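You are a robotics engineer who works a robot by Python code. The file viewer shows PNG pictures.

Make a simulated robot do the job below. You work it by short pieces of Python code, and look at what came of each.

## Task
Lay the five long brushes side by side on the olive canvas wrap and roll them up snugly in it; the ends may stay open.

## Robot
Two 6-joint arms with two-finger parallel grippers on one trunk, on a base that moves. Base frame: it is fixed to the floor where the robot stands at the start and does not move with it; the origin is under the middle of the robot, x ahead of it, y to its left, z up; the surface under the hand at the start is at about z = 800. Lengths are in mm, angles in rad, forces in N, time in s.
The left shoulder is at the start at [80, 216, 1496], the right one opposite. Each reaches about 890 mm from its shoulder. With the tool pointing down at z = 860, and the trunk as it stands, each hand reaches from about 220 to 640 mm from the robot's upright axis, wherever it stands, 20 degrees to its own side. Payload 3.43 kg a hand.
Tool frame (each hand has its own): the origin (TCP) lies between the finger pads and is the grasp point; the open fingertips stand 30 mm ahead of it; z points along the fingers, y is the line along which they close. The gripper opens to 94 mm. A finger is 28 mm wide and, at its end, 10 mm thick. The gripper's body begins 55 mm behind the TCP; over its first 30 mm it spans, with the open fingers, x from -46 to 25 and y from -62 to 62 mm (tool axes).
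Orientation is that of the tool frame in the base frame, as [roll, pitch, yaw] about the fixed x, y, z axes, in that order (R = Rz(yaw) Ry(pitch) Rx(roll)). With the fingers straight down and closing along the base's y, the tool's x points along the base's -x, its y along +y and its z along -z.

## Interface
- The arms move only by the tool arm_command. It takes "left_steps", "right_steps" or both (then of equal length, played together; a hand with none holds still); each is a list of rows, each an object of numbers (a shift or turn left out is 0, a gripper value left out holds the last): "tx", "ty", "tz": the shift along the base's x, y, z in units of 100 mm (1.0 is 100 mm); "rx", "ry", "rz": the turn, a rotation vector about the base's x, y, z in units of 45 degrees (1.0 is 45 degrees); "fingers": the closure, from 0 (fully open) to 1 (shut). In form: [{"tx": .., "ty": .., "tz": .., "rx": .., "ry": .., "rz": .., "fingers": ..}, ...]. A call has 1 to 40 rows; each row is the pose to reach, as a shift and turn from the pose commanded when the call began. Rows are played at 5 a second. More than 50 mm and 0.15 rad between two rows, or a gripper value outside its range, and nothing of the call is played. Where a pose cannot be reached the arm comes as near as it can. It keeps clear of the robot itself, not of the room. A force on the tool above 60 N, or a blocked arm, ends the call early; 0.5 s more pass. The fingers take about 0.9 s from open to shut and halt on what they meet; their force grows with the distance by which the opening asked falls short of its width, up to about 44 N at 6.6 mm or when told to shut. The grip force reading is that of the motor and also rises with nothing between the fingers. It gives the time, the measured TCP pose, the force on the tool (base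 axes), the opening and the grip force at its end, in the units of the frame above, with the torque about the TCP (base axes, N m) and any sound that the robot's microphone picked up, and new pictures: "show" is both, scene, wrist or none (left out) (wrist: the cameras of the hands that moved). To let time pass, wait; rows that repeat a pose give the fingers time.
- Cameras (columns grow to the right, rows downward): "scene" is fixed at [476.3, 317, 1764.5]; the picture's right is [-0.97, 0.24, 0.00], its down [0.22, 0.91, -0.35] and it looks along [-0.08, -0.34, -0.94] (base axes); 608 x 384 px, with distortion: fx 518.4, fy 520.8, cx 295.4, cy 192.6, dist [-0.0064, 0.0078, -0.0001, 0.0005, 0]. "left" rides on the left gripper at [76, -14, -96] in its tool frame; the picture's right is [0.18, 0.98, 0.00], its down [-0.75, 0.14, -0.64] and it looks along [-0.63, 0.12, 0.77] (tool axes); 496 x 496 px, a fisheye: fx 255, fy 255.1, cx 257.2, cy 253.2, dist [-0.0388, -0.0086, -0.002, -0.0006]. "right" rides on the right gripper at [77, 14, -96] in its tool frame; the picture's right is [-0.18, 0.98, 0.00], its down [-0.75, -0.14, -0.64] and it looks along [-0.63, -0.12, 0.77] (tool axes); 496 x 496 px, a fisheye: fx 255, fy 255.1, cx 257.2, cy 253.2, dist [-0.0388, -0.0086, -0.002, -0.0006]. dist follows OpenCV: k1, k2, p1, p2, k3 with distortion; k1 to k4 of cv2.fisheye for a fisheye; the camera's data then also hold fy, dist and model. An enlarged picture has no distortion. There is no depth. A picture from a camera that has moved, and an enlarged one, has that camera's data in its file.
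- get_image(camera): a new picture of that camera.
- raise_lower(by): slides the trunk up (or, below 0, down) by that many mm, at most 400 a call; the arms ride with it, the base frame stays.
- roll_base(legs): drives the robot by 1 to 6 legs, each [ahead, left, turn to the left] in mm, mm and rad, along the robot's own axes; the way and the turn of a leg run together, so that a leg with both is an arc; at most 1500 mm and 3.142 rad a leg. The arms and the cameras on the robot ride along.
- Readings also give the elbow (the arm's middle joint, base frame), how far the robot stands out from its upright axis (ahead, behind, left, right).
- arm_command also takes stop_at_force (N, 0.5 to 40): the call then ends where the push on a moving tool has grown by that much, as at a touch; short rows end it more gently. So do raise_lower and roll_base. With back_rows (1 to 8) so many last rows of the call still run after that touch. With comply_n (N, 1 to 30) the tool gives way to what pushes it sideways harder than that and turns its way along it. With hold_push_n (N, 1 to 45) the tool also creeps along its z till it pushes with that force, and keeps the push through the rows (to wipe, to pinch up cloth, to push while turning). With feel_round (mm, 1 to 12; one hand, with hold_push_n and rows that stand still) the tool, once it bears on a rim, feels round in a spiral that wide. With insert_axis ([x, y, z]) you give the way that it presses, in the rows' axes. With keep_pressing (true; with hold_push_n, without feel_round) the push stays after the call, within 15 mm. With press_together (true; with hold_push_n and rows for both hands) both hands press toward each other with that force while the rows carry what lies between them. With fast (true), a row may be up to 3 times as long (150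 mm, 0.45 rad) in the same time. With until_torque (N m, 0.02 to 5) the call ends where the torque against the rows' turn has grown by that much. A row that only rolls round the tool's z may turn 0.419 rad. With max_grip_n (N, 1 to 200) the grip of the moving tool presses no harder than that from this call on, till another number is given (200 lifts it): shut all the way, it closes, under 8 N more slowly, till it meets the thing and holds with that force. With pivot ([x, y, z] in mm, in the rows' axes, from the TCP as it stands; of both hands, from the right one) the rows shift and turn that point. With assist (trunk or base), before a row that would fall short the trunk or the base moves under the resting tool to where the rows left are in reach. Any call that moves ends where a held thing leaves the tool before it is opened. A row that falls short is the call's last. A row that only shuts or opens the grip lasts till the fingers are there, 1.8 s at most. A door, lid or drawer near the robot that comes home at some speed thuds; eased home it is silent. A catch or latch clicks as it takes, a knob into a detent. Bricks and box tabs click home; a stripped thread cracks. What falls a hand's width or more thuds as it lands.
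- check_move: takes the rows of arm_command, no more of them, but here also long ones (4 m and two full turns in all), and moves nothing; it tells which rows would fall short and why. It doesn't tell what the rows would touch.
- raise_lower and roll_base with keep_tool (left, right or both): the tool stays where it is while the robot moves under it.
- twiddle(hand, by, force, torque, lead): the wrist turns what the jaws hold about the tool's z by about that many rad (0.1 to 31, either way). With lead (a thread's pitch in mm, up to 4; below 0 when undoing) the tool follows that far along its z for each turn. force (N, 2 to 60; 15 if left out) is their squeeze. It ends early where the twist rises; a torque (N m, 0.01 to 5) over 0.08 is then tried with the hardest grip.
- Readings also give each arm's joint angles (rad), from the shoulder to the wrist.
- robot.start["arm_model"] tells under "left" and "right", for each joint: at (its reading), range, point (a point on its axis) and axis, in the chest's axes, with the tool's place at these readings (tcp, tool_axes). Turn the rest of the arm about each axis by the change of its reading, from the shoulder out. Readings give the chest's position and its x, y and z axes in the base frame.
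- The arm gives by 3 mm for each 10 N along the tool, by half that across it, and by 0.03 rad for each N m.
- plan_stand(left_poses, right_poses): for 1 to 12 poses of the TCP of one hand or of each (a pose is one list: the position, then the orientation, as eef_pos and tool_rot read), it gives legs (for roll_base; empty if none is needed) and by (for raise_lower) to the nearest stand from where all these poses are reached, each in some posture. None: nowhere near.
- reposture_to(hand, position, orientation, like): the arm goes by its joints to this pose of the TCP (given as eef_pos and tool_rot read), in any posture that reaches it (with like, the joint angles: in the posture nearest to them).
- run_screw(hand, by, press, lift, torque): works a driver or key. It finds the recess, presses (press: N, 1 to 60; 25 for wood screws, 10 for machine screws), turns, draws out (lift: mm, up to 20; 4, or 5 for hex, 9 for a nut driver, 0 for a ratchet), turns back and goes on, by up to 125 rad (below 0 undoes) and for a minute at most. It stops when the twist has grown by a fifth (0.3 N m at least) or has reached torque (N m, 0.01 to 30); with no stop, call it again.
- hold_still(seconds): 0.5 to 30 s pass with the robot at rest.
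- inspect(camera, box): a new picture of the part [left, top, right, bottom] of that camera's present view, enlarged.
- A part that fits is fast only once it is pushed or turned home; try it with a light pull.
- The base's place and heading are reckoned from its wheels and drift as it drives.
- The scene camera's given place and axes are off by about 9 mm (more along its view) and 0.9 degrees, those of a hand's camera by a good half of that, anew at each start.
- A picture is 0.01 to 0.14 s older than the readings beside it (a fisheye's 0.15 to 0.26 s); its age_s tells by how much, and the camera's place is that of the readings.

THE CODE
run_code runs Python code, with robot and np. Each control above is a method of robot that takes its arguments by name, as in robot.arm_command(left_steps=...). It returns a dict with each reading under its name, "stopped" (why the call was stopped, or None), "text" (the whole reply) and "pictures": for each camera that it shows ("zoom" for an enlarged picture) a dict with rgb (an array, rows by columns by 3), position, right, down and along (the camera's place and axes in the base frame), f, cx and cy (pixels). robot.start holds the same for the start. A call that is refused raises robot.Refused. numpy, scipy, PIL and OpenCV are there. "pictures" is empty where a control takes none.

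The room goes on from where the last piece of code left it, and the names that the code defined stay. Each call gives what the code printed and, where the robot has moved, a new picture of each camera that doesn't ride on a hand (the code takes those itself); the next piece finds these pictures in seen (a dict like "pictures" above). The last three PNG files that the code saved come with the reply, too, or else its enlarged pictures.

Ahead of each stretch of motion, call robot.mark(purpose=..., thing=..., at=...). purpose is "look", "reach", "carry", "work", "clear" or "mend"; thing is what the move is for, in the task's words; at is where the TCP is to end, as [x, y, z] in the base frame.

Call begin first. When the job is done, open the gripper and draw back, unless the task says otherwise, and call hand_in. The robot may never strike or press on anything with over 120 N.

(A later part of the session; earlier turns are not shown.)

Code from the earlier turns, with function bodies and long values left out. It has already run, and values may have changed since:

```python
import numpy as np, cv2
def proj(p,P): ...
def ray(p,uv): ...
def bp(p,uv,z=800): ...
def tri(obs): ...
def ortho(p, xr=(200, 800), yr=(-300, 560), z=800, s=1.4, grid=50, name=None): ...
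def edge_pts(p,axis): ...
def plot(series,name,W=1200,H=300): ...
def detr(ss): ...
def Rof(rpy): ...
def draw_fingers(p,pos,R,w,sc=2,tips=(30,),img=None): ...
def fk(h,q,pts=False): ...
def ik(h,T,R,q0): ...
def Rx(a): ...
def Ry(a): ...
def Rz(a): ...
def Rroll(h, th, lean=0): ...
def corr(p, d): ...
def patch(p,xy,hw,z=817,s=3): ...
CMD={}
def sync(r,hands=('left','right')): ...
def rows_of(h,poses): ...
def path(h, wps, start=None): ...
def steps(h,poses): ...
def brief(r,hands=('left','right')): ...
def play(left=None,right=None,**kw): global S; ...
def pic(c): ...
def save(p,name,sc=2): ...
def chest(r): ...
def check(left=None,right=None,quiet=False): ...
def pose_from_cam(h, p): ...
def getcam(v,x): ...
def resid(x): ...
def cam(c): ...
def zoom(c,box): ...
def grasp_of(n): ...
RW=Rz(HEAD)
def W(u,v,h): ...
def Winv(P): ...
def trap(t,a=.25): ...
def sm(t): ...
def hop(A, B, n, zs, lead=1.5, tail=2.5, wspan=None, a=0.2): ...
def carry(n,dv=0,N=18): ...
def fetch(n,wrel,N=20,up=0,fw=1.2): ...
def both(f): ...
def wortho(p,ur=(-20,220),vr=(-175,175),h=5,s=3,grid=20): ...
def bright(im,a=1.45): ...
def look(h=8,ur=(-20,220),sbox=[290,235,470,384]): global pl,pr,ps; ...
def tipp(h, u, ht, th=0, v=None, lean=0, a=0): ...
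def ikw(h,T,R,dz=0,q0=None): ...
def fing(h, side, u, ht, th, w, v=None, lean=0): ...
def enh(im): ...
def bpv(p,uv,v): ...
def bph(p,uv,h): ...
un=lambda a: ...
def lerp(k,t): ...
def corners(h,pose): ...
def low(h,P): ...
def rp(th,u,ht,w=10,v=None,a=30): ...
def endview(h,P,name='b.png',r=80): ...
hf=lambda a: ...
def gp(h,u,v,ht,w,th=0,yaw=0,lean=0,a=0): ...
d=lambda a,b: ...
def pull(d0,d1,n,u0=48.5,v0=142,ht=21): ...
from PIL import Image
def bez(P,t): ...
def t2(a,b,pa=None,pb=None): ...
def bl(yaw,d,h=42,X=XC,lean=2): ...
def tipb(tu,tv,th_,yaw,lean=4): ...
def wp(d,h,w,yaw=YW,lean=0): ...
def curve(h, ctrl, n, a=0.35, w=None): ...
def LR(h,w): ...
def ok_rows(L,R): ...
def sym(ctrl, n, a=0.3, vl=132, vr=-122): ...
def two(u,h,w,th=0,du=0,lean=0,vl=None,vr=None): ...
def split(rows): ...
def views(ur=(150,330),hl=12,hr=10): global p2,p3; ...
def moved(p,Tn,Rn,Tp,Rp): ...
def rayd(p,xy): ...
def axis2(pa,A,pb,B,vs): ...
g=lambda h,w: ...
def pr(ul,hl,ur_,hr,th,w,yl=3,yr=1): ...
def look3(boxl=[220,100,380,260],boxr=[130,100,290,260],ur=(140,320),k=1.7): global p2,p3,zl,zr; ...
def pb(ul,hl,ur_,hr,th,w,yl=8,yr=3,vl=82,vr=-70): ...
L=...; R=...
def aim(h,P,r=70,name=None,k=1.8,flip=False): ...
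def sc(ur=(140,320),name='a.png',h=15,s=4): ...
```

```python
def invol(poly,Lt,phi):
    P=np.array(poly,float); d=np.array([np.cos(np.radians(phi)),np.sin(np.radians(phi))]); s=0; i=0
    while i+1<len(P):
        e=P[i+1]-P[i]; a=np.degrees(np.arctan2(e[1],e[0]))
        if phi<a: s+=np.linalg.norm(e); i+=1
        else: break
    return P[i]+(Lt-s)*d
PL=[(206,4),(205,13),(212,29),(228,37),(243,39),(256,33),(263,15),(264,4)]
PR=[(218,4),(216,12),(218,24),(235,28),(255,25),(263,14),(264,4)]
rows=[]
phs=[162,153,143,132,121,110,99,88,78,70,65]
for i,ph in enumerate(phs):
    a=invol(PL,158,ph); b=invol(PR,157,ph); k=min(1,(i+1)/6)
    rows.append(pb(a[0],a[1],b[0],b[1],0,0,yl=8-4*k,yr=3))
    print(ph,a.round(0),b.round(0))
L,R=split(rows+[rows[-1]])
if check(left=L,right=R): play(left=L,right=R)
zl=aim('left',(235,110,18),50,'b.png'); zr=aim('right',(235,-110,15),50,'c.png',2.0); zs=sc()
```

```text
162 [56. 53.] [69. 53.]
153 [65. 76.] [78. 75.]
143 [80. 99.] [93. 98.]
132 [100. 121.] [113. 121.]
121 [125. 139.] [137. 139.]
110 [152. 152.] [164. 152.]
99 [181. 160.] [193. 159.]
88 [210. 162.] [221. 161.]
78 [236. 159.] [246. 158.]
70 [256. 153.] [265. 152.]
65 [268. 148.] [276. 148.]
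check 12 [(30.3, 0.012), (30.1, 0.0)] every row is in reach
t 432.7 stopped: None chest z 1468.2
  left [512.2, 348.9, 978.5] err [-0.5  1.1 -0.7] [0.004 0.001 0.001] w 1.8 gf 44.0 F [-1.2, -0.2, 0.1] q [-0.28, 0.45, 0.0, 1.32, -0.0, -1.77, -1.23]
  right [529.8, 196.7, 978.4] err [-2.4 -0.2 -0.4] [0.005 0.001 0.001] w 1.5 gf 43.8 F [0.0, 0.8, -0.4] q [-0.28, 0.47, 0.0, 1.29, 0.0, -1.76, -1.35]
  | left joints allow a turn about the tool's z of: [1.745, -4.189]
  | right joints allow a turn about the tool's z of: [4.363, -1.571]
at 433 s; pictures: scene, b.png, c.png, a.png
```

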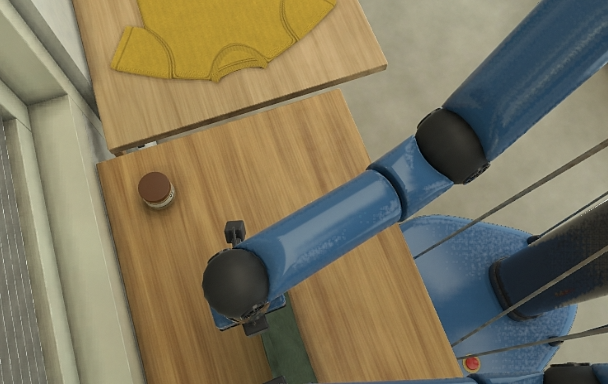

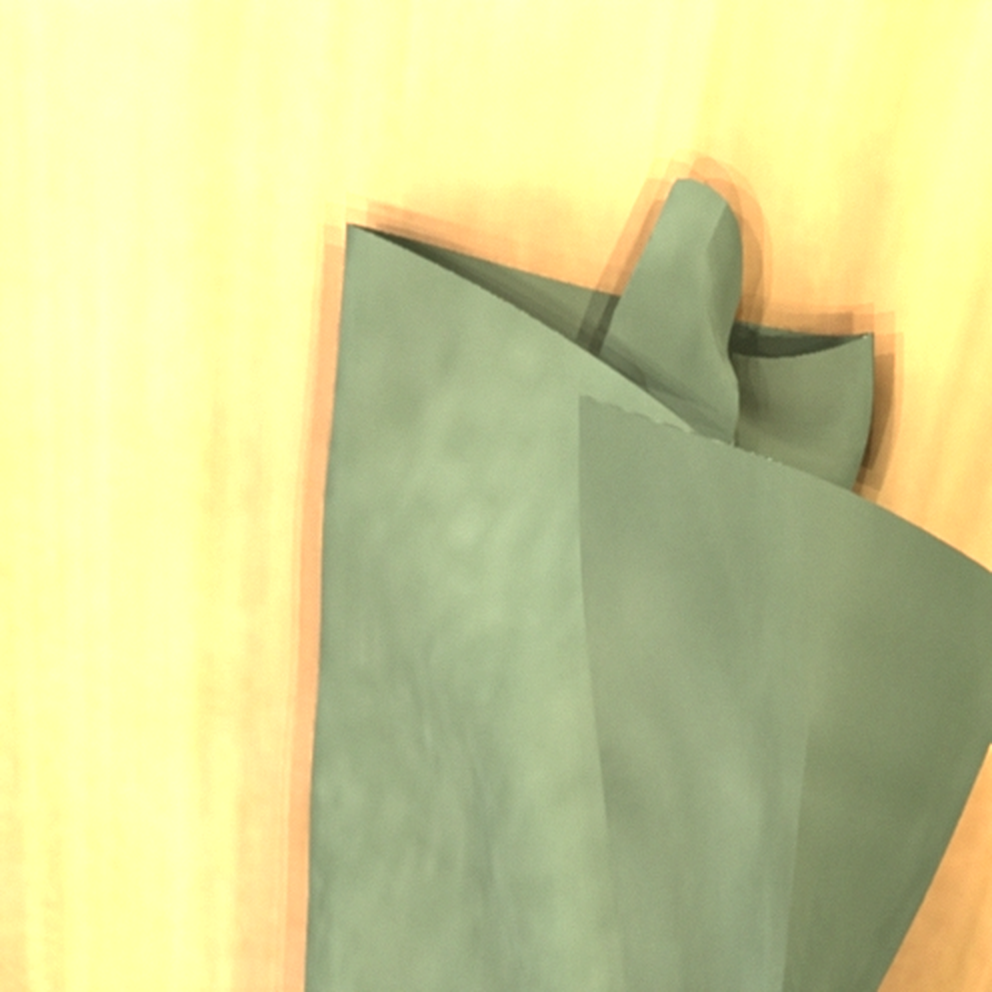

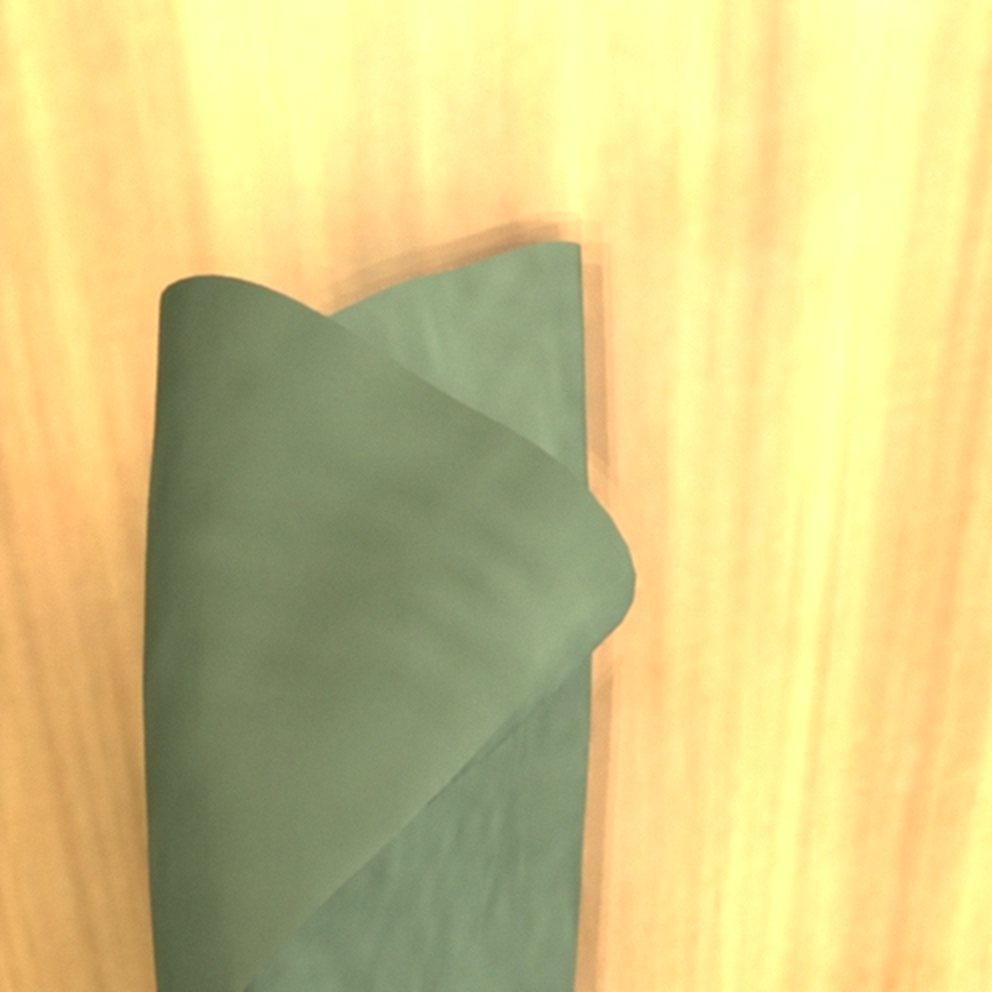

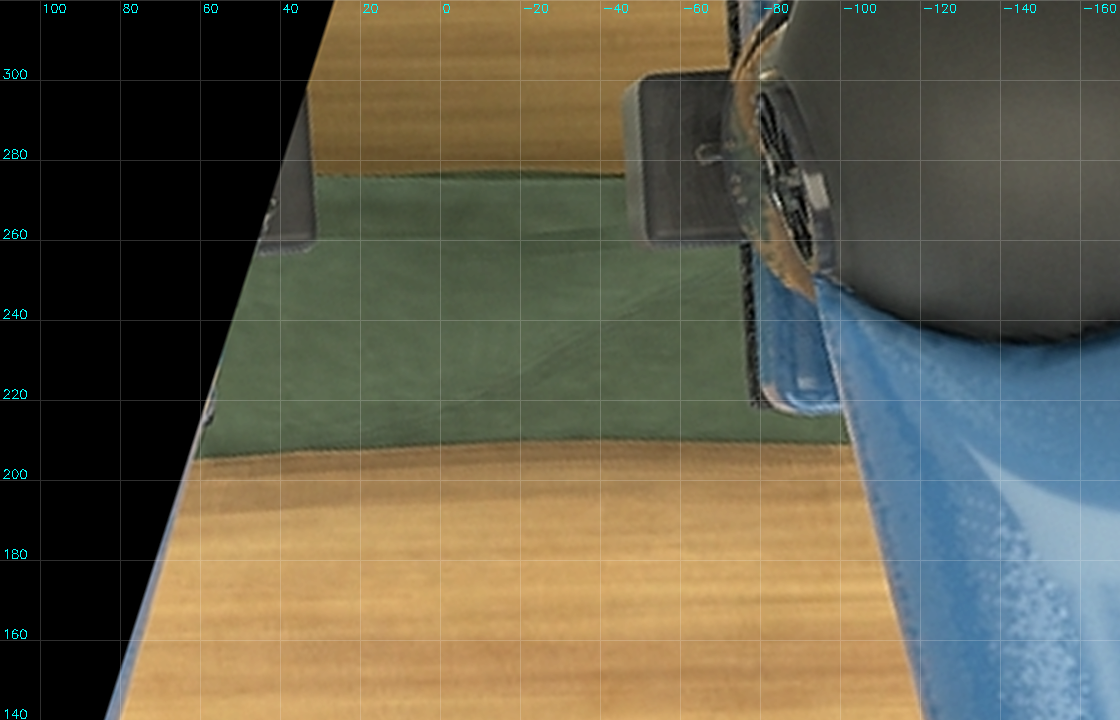

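```python
print(Winv(zl['position']))
for n,px,h in [('near fold',(345,228),10),('near fold v60',(312,800),10),('crease',(650,250),30),('crease2',(602,352),30),('hem',(738,380),34),('far fold',(872,340),10),('far fold2',(862,480),10)]:
    print(n,bph(zl,(px[0]/2,px[1]/2),h).round(0))
for n,px,h in [('near fold',(581,246),10),('near',(578,950),10)]:
    print(n,bph(zr,(px[0]/2,px[1]/2),h).round(0))
```

```text
[249.87578754 153.32100285 265.86288931]
near fold [204. 142.  10.]
near fold v60 [206.  75.  10.]
crease [242. 150.  30.]
crease2 [238. 140.  30.]
hem [254. 142.  34.]
far fold [270. 149.  10.]
far fold2 [274. 134.  10.]
near fold [ 214. -149.   10.]
near [212. -59.  10.]
at 433 s; pictures: none, as the robot has not moved
```

```python
pts=[(284,138,294,139,-2),(300,122,311,124,-5),(312,103,324,105,-9),(320,82,332,84,-13),(323,60,335,62,-16),(323,40,336,41,-18),(320,25,334,25,-18),(318,15,332,15,-18),(318,15,332,15,-18)]
L,R=split([pb(a,b,c,d,t,0,yl=4,yr=3) for a,b,c,d,t in pts])
if check(left=L,right=R): play(left=L,right=R)
zl=aim('left',(275,110,15),80,'b.png',1.5); zr=aim('right',(285,-105,15),80,'c.png',1.7); zs=sc((180,360))
```

```text
check 9 [(22.4, 0.07), (22.4, 0.07)] every row is in reach
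t 435.4 stopped: None chest z 1468.2
  left [555.8, 350.9, 842.4] err [ 2.   0.6 -2.1] [-0.     0.01   0.002] w 1.8 gf 44.1 F [0.4, -1.0, -0.1] q [-0.3, 0.47, 0.0, 0.83, -0.13, -1.01, -1.14]
  right [577.9, 199.7, 844.1] err [-1.2 -0.2 -0.4] [0.003 0.006 0.004] w 1.5 gf 43.8 F [0.4, 0.6, -0.2] q [-0.27, 0.5, 0.0, 0.77, -0.08, -0.97, -1.32]
  | left joints allow a turn about the tool's z of: [1.745, -4.014]
  | right joints allow a turn about the tool's z of: [4.189, -1.571]
at 436 s; pictures: scene, b.png, c.png, a.png
```

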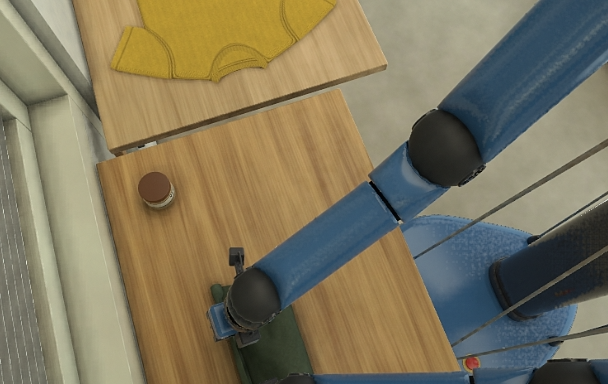

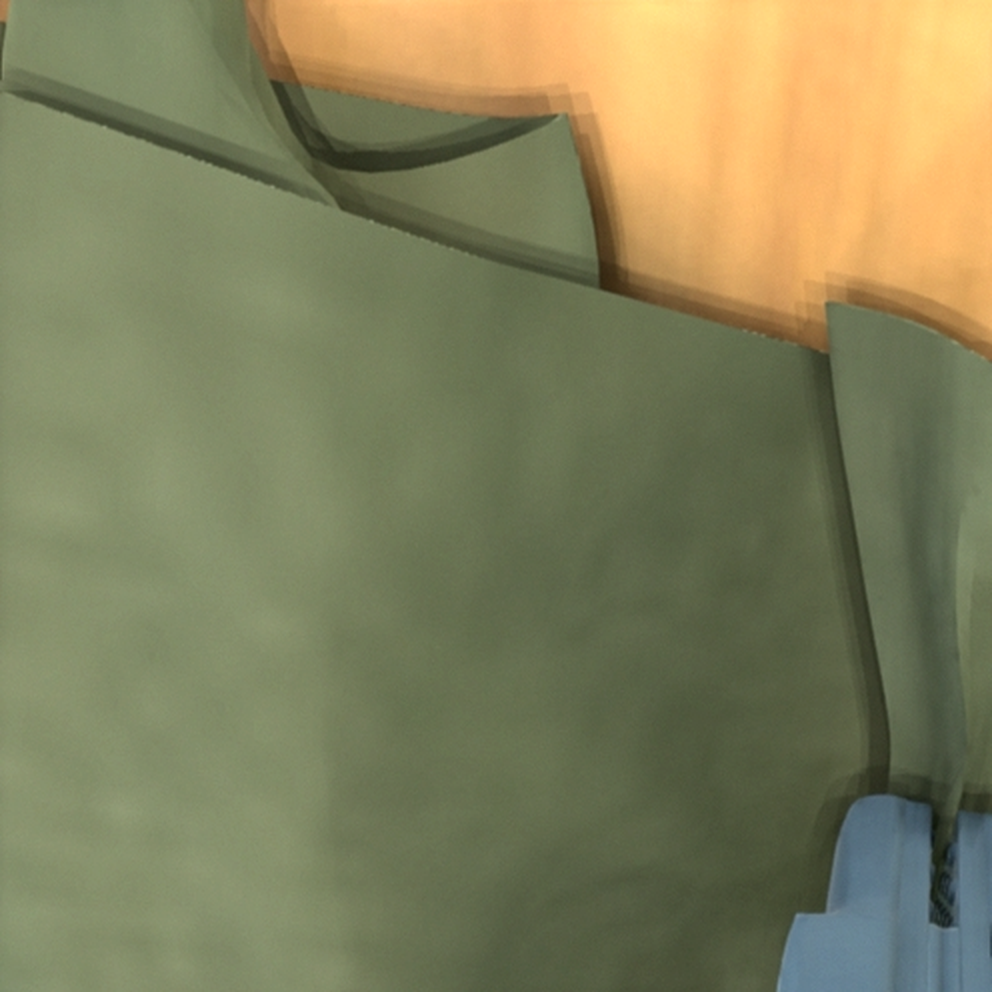

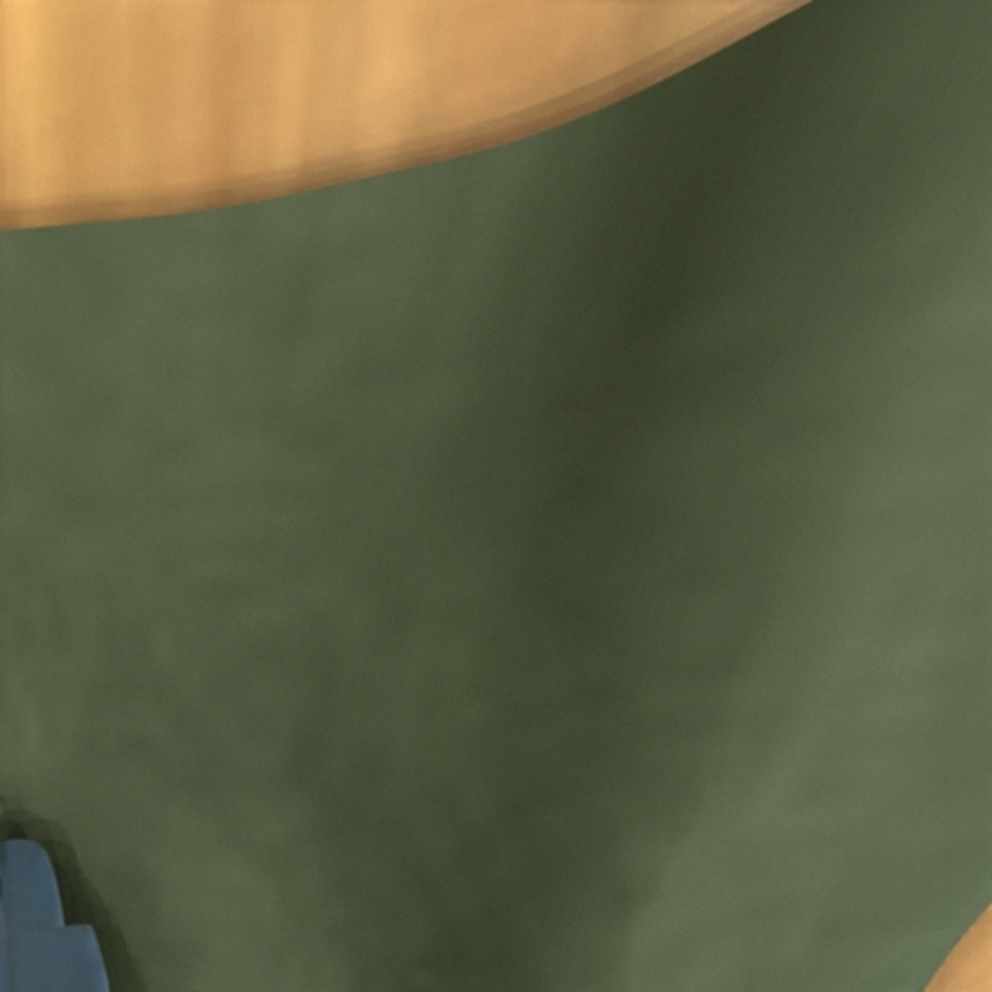

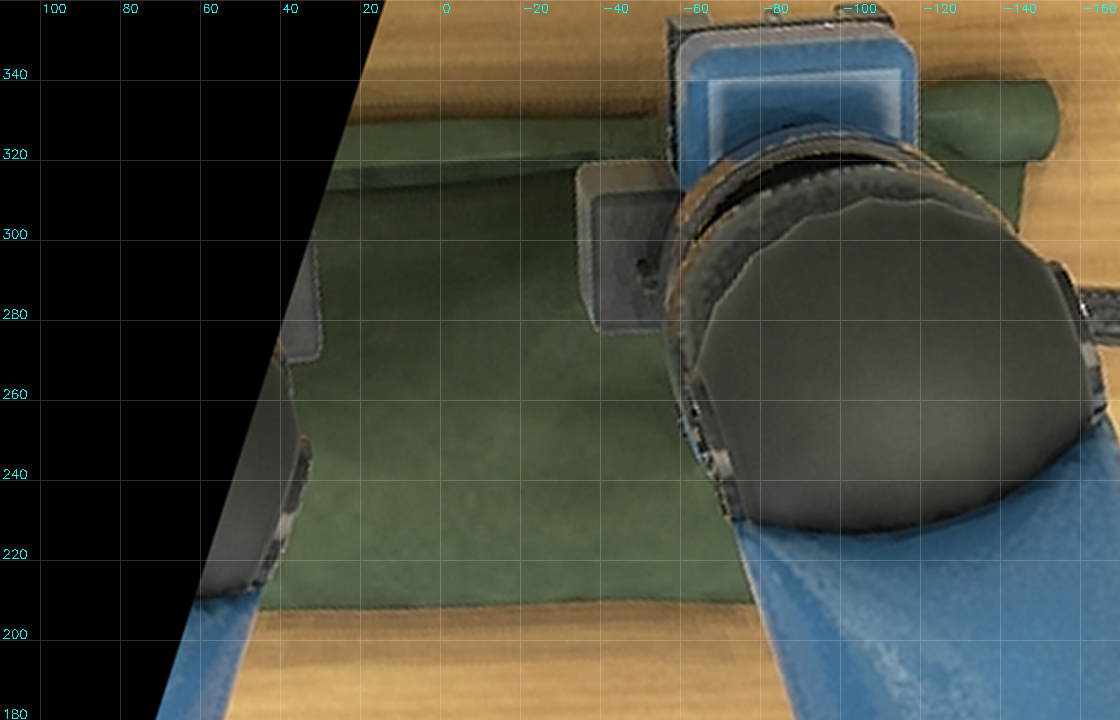

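```python
robot.mark(purpose='clear',thing='near edge of the olive canvas wrap',at=[float(x) for x in gp('left',245,90,70,80)[0]])
L,R=split([pb(318,14,332,14,-18,14,yl=4),pb(318,14,332,14,-18,15,yl=4),pb(318,19,332,19,-18,16,yl=4)])
if check(left=L,right=R): play(left=L,right=R)
L=curve('left',[(318,82,19,4,0,-18,16),(312,82,70,4,0,-18,16),(275,88,80,3,2,-8,50),(243,92,68,2,4,0,80)],8); L+=[L[-1]]*2
R=curve('right',[(332,-70,19,3,0,-18,16),(324,-70,70,3,0,-18,16),(280,-55,80,2,2,-8,50),(243,-45,68,2,4,0,80)],8); R+=[R[-1]]*2
if check(left=L,right=R): play(left=L,right=R)
p2=cam('left'); p3=cam('right')
Image.fromarray(np.hstack([wortho(p2,ur=(170,370),vr=(6,176),h=12,s=4,grid=10),wortho(p3,ur=(170,370),vr=(-164,6),h=12,s=4,grid=10)])).save('a.png')
zl=aim('left',(255,125,15),85,'b.png',1.5); zr=aim('right',(265,-105,15),100,'c.png',1.7)
```

```text
check 3 [(5.0, 0.0), (5.0, 0.0)] every row is in reach
t 437.6 stopped: None chest z 1468.9
  left [554.0, 351.2, 847.8] err [ 0.2  0.9 -0.7] [-0.002  0.003  0.003] w 18.8 gf 0.0 F [0.4, -0.7, 0.3] q [-0.3, 0.45, 0.0, 0.87, -0.13, -1.03, -1.15]
  right [577.6, 199.2, 846.8] err [-1.5 -0.7 -1.7] [0.002 0.006 0.004] w 15.7 gf 0.0 F [-0.1, -0.6, 0.3] q [-0.28, 0.49, 0.0, 0.8, -0.08, -0.99, -1.32]
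  | left joints allow a turn about the tool's z of: [1.745, -4.014]
  | right joints allow a turn about the tool's z of: [4.189, -1.571]
check 10 [(16.0, 0.067), (17.3, 0.066)] every row is in reach
t 439.8 stopped: None chest z 1468.9
  left [488.1, 357.2, 899.5] err [ 0.9 -0.8  0.6] [ 0.005  0.003 -0.001] w 79.5 gf 0.0 F [0.3, -0.3, -0.5] q [-0.24, 0.35, 0.0, 1.22, 0.06, -1.55, -1.3]
  right [496.0, 218.5, 898.3] err [-1.9  1.2 -0.6] [-0.     0.003  0.003] w 79.4 gf 0.2 F [0.1, -0.4, -0.4] q [-0.31, 0.38, 0.0, 1.17, 0.07, -1.54, -1.3]
  | left joints allow a turn about the tool's z of: [1.571, -4.189]
  | right joints allow a turn about the tool's z of: [4.189, -1.571]
at 440 s; pictures: scene, a.png, b.png, c.png
```

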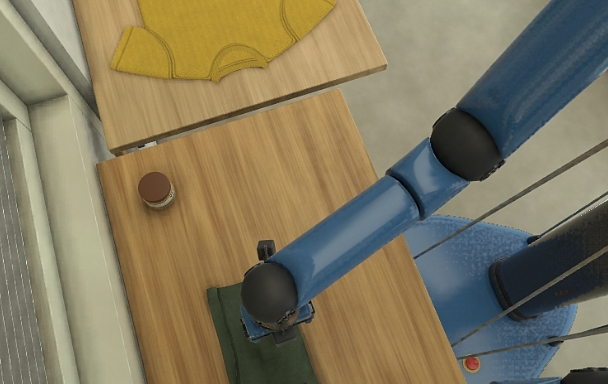

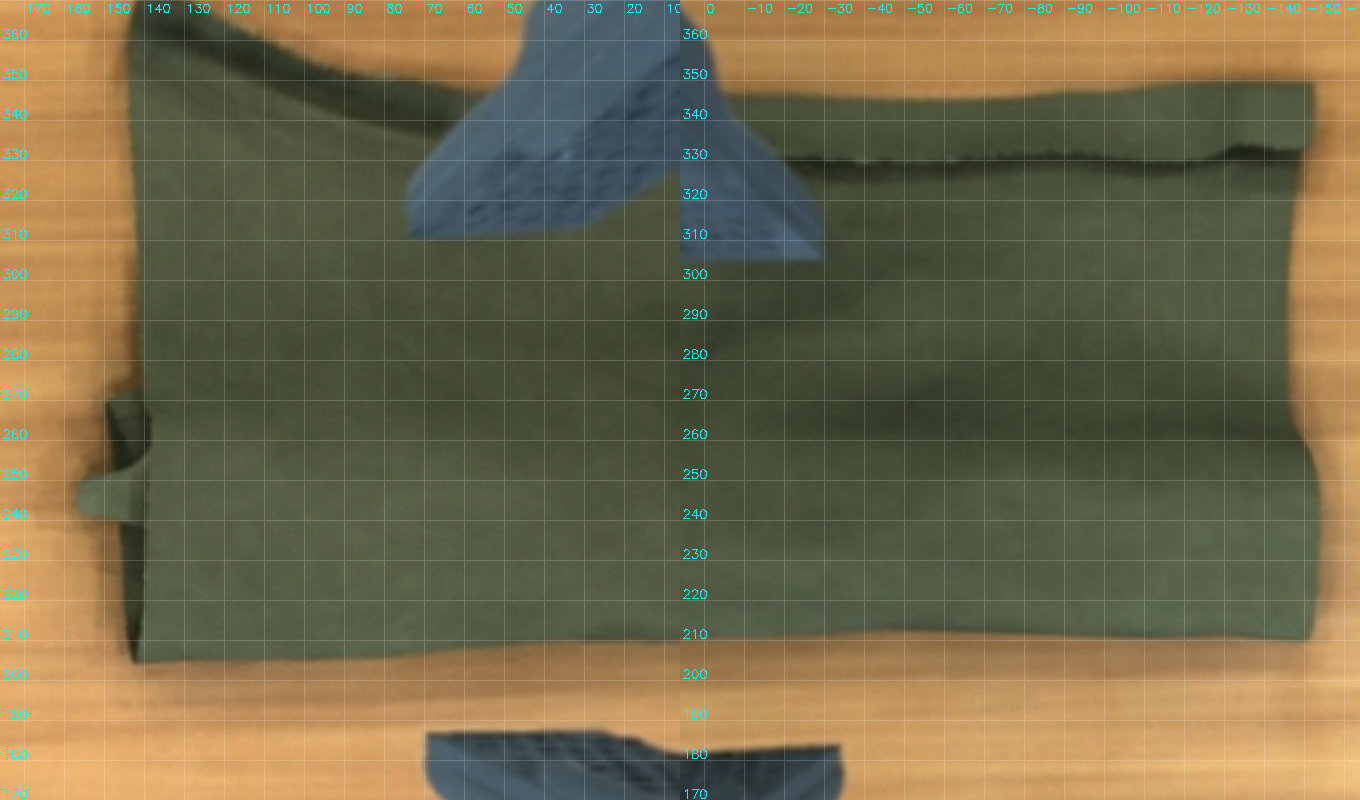

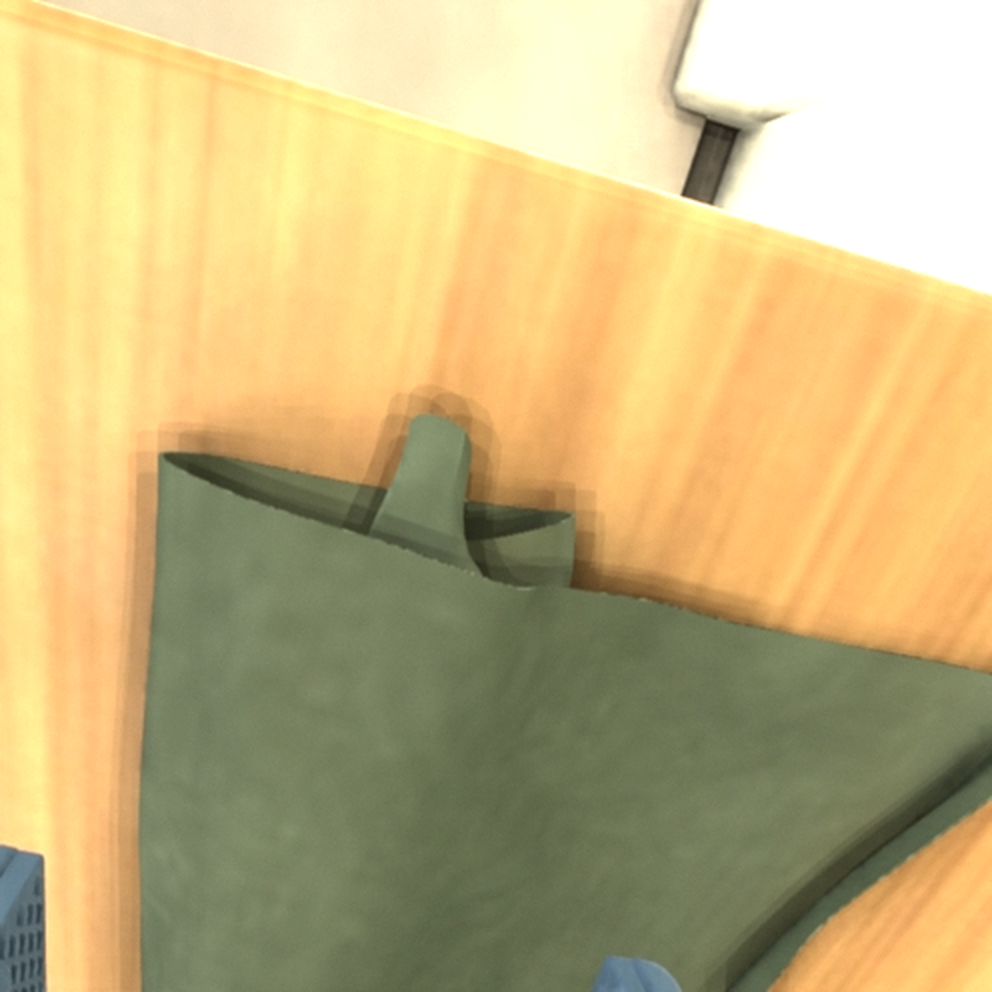

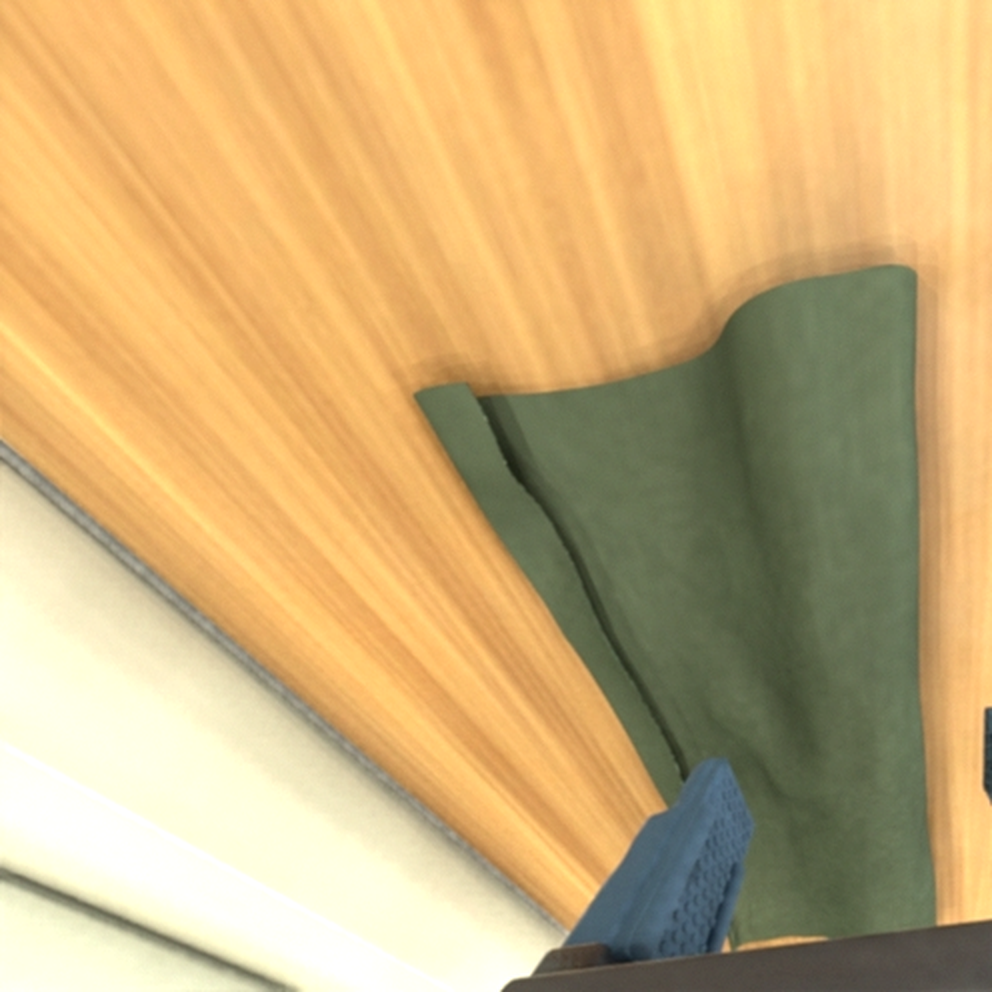

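```python
robot.mark(purpose='look',thing='open ends of the olive canvas wrap',at=[float(x) for x in gp('left',245,165,45,70,lean=32)[0]])
L=curve('left',[(243,92,68,2,4,0,80),(244,140,66,1,20,0,80),(246,168,42,0,34,0,80)],8); L+=[L[-1]]*2
R=curve('right',[(243,-45,68,2,4,0,80),(240,-120,66,1,20,0,80),(238,-165,40,0,34,0,80)],8); R+=[R[-1]]*2
if check(left=L,right=R): play(left=L,right=R)
zl=aim('left',(242,135,16),62,'b.png',1.9,flip=True); zr=aim('right',(240,-135,14),62,'c.png',2.4,flip=True); zs=sc((180,380))
```

```text
check 10 [(16.0, 0.087), (23.3, 0.087)] every row is in reach
t 441.9 stopped: None chest z 1468.9
  left [484.1, 448.3, 866.1] err [ 0.6 -0.4 -1.8] [0.003 0.003 0.003] w 79.5 gf 0.1 F [0.3, 0.6, -1.0] q [0.17, 0.4, 0.0, 0.93, 0.59, -1.46, -1.84]
  right [501.7, 83.8, 866.3] err [-1.3  1.2  0.4] [-0.    -0.001  0.004] w 79.4 gf 0.1 F [-1.0, -1.0, -0.2] q [0.18, 0.37, 0.0, 0.97, 0.58, -1.49, -1.86]
  | left joints allow a turn about the tool's z of: [1.047, -4.712]
  | right joints allow a turn about the tool's z of: [4.712, -1.047]
at 442 s; pictures: scene, b.png, c.png, a.png
```

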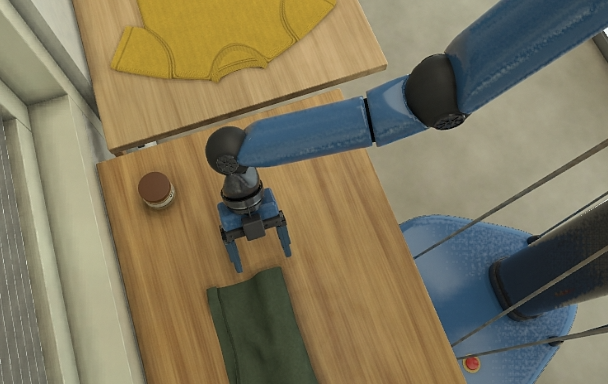

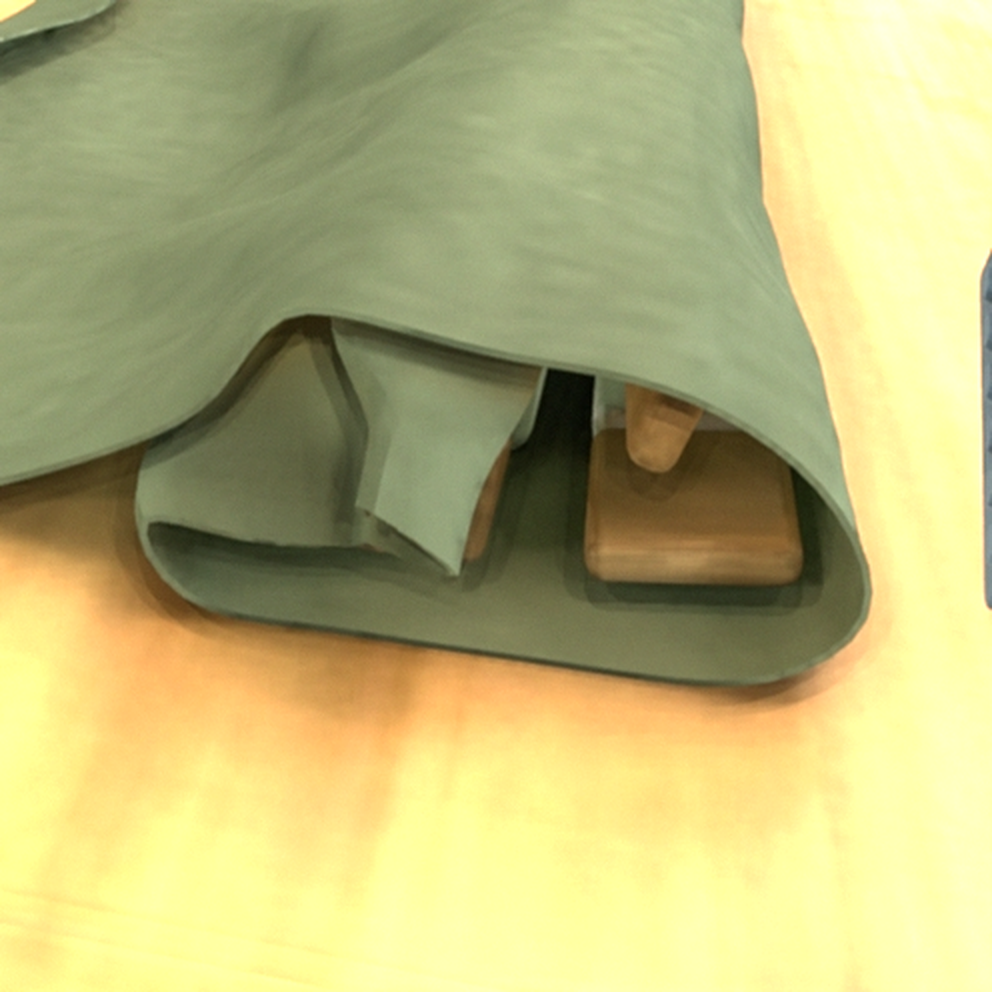

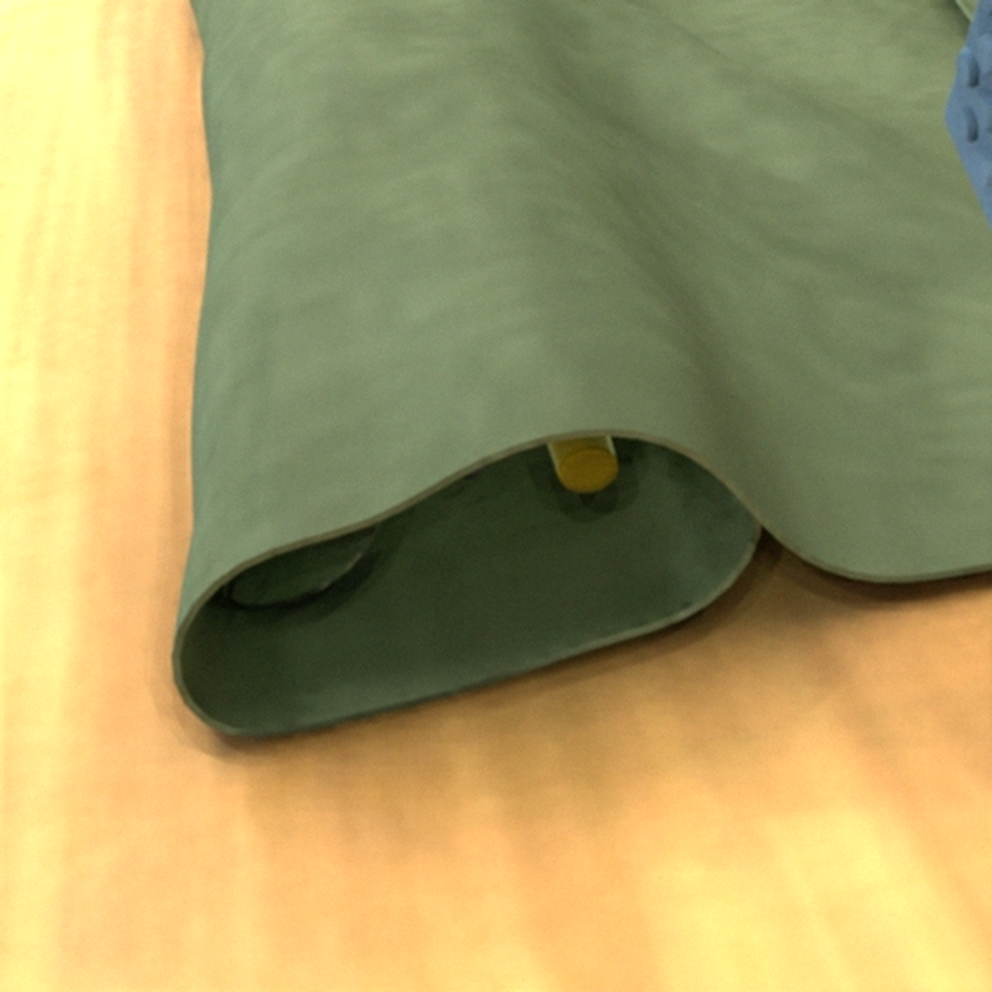

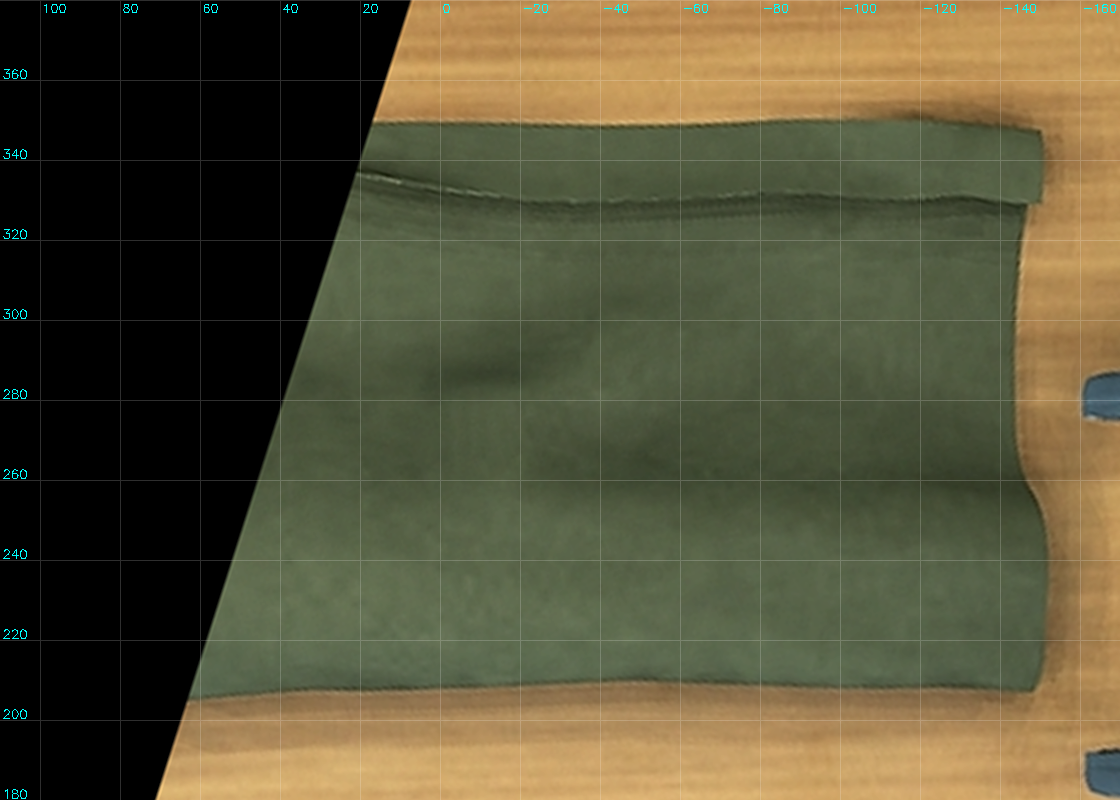

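```python
def onv(p,px,v,flip=True):
    x,y=(992-px[0],992-px[1]) if flip else px
    w=RW.T@ray(p,(x/2,y/2)); c=Winv(p['position']); return (c+w*(v-c[1])/w[1]).round(1)
def onh(p,px,h,flip=True):
    x,y=(992-px[0],992-px[1]) if flip else px
    return bph(p,(x/2,y/2),h).round(1)
print(Winv(zl['position']),Winv(zr['position']))
print('floor edge',onh(zl,(750,682),1.5),onh(zl,(220,614),1.5))
for n,px,v in [('near fold',(869,590),143),('black near',(800,565),134),('black far',(588,565),134),('red low',(655,468),126),('white',(478,555),133),('far fold',(140,520),149),('B top',(310,316),141),('B top2',(600,373),141),('B slope',(150,438),141)]:
    print(n,onv(zl,px,v))
print('floor edge R',onh(zr,(250,735),1.5),onh(zr,(680,615),1.5))
for n,px,v in [('near',(175,660),-146),('yellow',(588,470),-128),('far',(760,530),-141),('top',(600,432),-146),('top2',(330,535),-146)]:
    print(n,onv(zr,px,v))
```

```text
[233.37365373 293.31348725  97.86212419] [ 228.1066721  -285.61661879  102.23472063]
floor edge [214.2 143.1   1.5] [262.9 148.4   1.5]
near fold [205.5 143.   12.9]
black near [210.5 134.    9.1]
black far [230.2 134.    5. ]
red low [225.  126.   12.4]
white [240.9 133.    3.3]
far fold [271. 149.  10.]
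B top [258.7 141.   29.2]
B top2 [231.9 141.   28.4]
B slope [272.8 141.   14. ]
floor edge R [ 214.6 -152.5    1.5] [ 253.4 -147.7    1.5]
near [ 208.7 -146.     5.6]
yellow [ 249.2 -128.     5.8]
far [ 263.  -141.     4.1]
top [ 248.2 -146.    20.3]
top2 [ 223.7 -146.    15.1]
at 442 s; pictures: none, as the robot has not moved
```

```python
robot.mark(purpose='reach',thing='brushes bundled in the olive canvas wrap',at=[float(x) for x in gp('left',233,64,7,61,lean=4)[0]])
def pg(du,h,wl,wr,th=0,ul=233,ur_=233.5,hl=0): return gp('left',ul+du,64,h+hl,wl,th=th,yaw=0.5,lean=4.5),gp('right',ur_+du,-42,h,wr,th=th,yaw=0.5,lean=4.5)
L=curve('left',[(246,168,42,0,34,0,80),(240,130,66,0.5,18,0,70),(233,66,66,0.5,4.5,0,62),(233,64,38,0.5,4.5,0,62)],9)
R=curve('right',[(238,-165,40,0,34,0,80),(236,-115,66,0.5,18,0,66),(233.5,-44,66,0.5,4.5,0,55),(233.5,-42,38,0.5,4.5,0,55)],9)
a,b=split([pg(0,h,62,55) for h in (31,26,26)]); L+=a; R+=b
if check(left=L,right=R): play(left=L,right=R)
def look2(P=(235,100,18),Q=(235,-80,15),r=90):
    global zl,zr,zs,p2,p3
    p2=cam('left'); p3=cam('right')
    zl=aim('left',P,r,'b.png',1.6); zr=aim('right',Q,r,'c.png',1.9)
    Image.fromarray(np.hstack([wortho(p2,ur=(170,370),vr=(6,176),h=12,s=4,grid=10),wortho(p3,ur=(170,370),vr=(-164,6),h=12,s=4,grid=10)])).save('a.png')
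look2()
```

```text
check 12 [(22.3, 0.095), (25.7, 0.095)] every row is in reach
t 444.9 stopped: None chest z 1468.9
  left [479.9, 329.5, 857.1] err [ 0.6 -0.1  0.2] [-0.002  0.006  0.002] w 62.9 gf 0.1 F [-0.2, -0.6, 1.1] q [-0.3, 0.38, 0.0, 1.05, 0.08, -1.4, -1.28]
  right [487.0, 219.9, 856.7] err [-1.2  0.6 -0.2] [0.    0.003 0.003] w 55.1 gf 0.0 F [-0.5, 1.1, -0.4] q [-0.32, 0.38, 0.0, 1.03, 0.08, -1.4, -1.28]
  | left joints allow a turn about the tool's z of: [1.745, -4.189]
  | right joints allow a turn about the tool's z of: [4.189, -1.745]
at 446 s; pictures: scene, b.png, c.png, a.png
```

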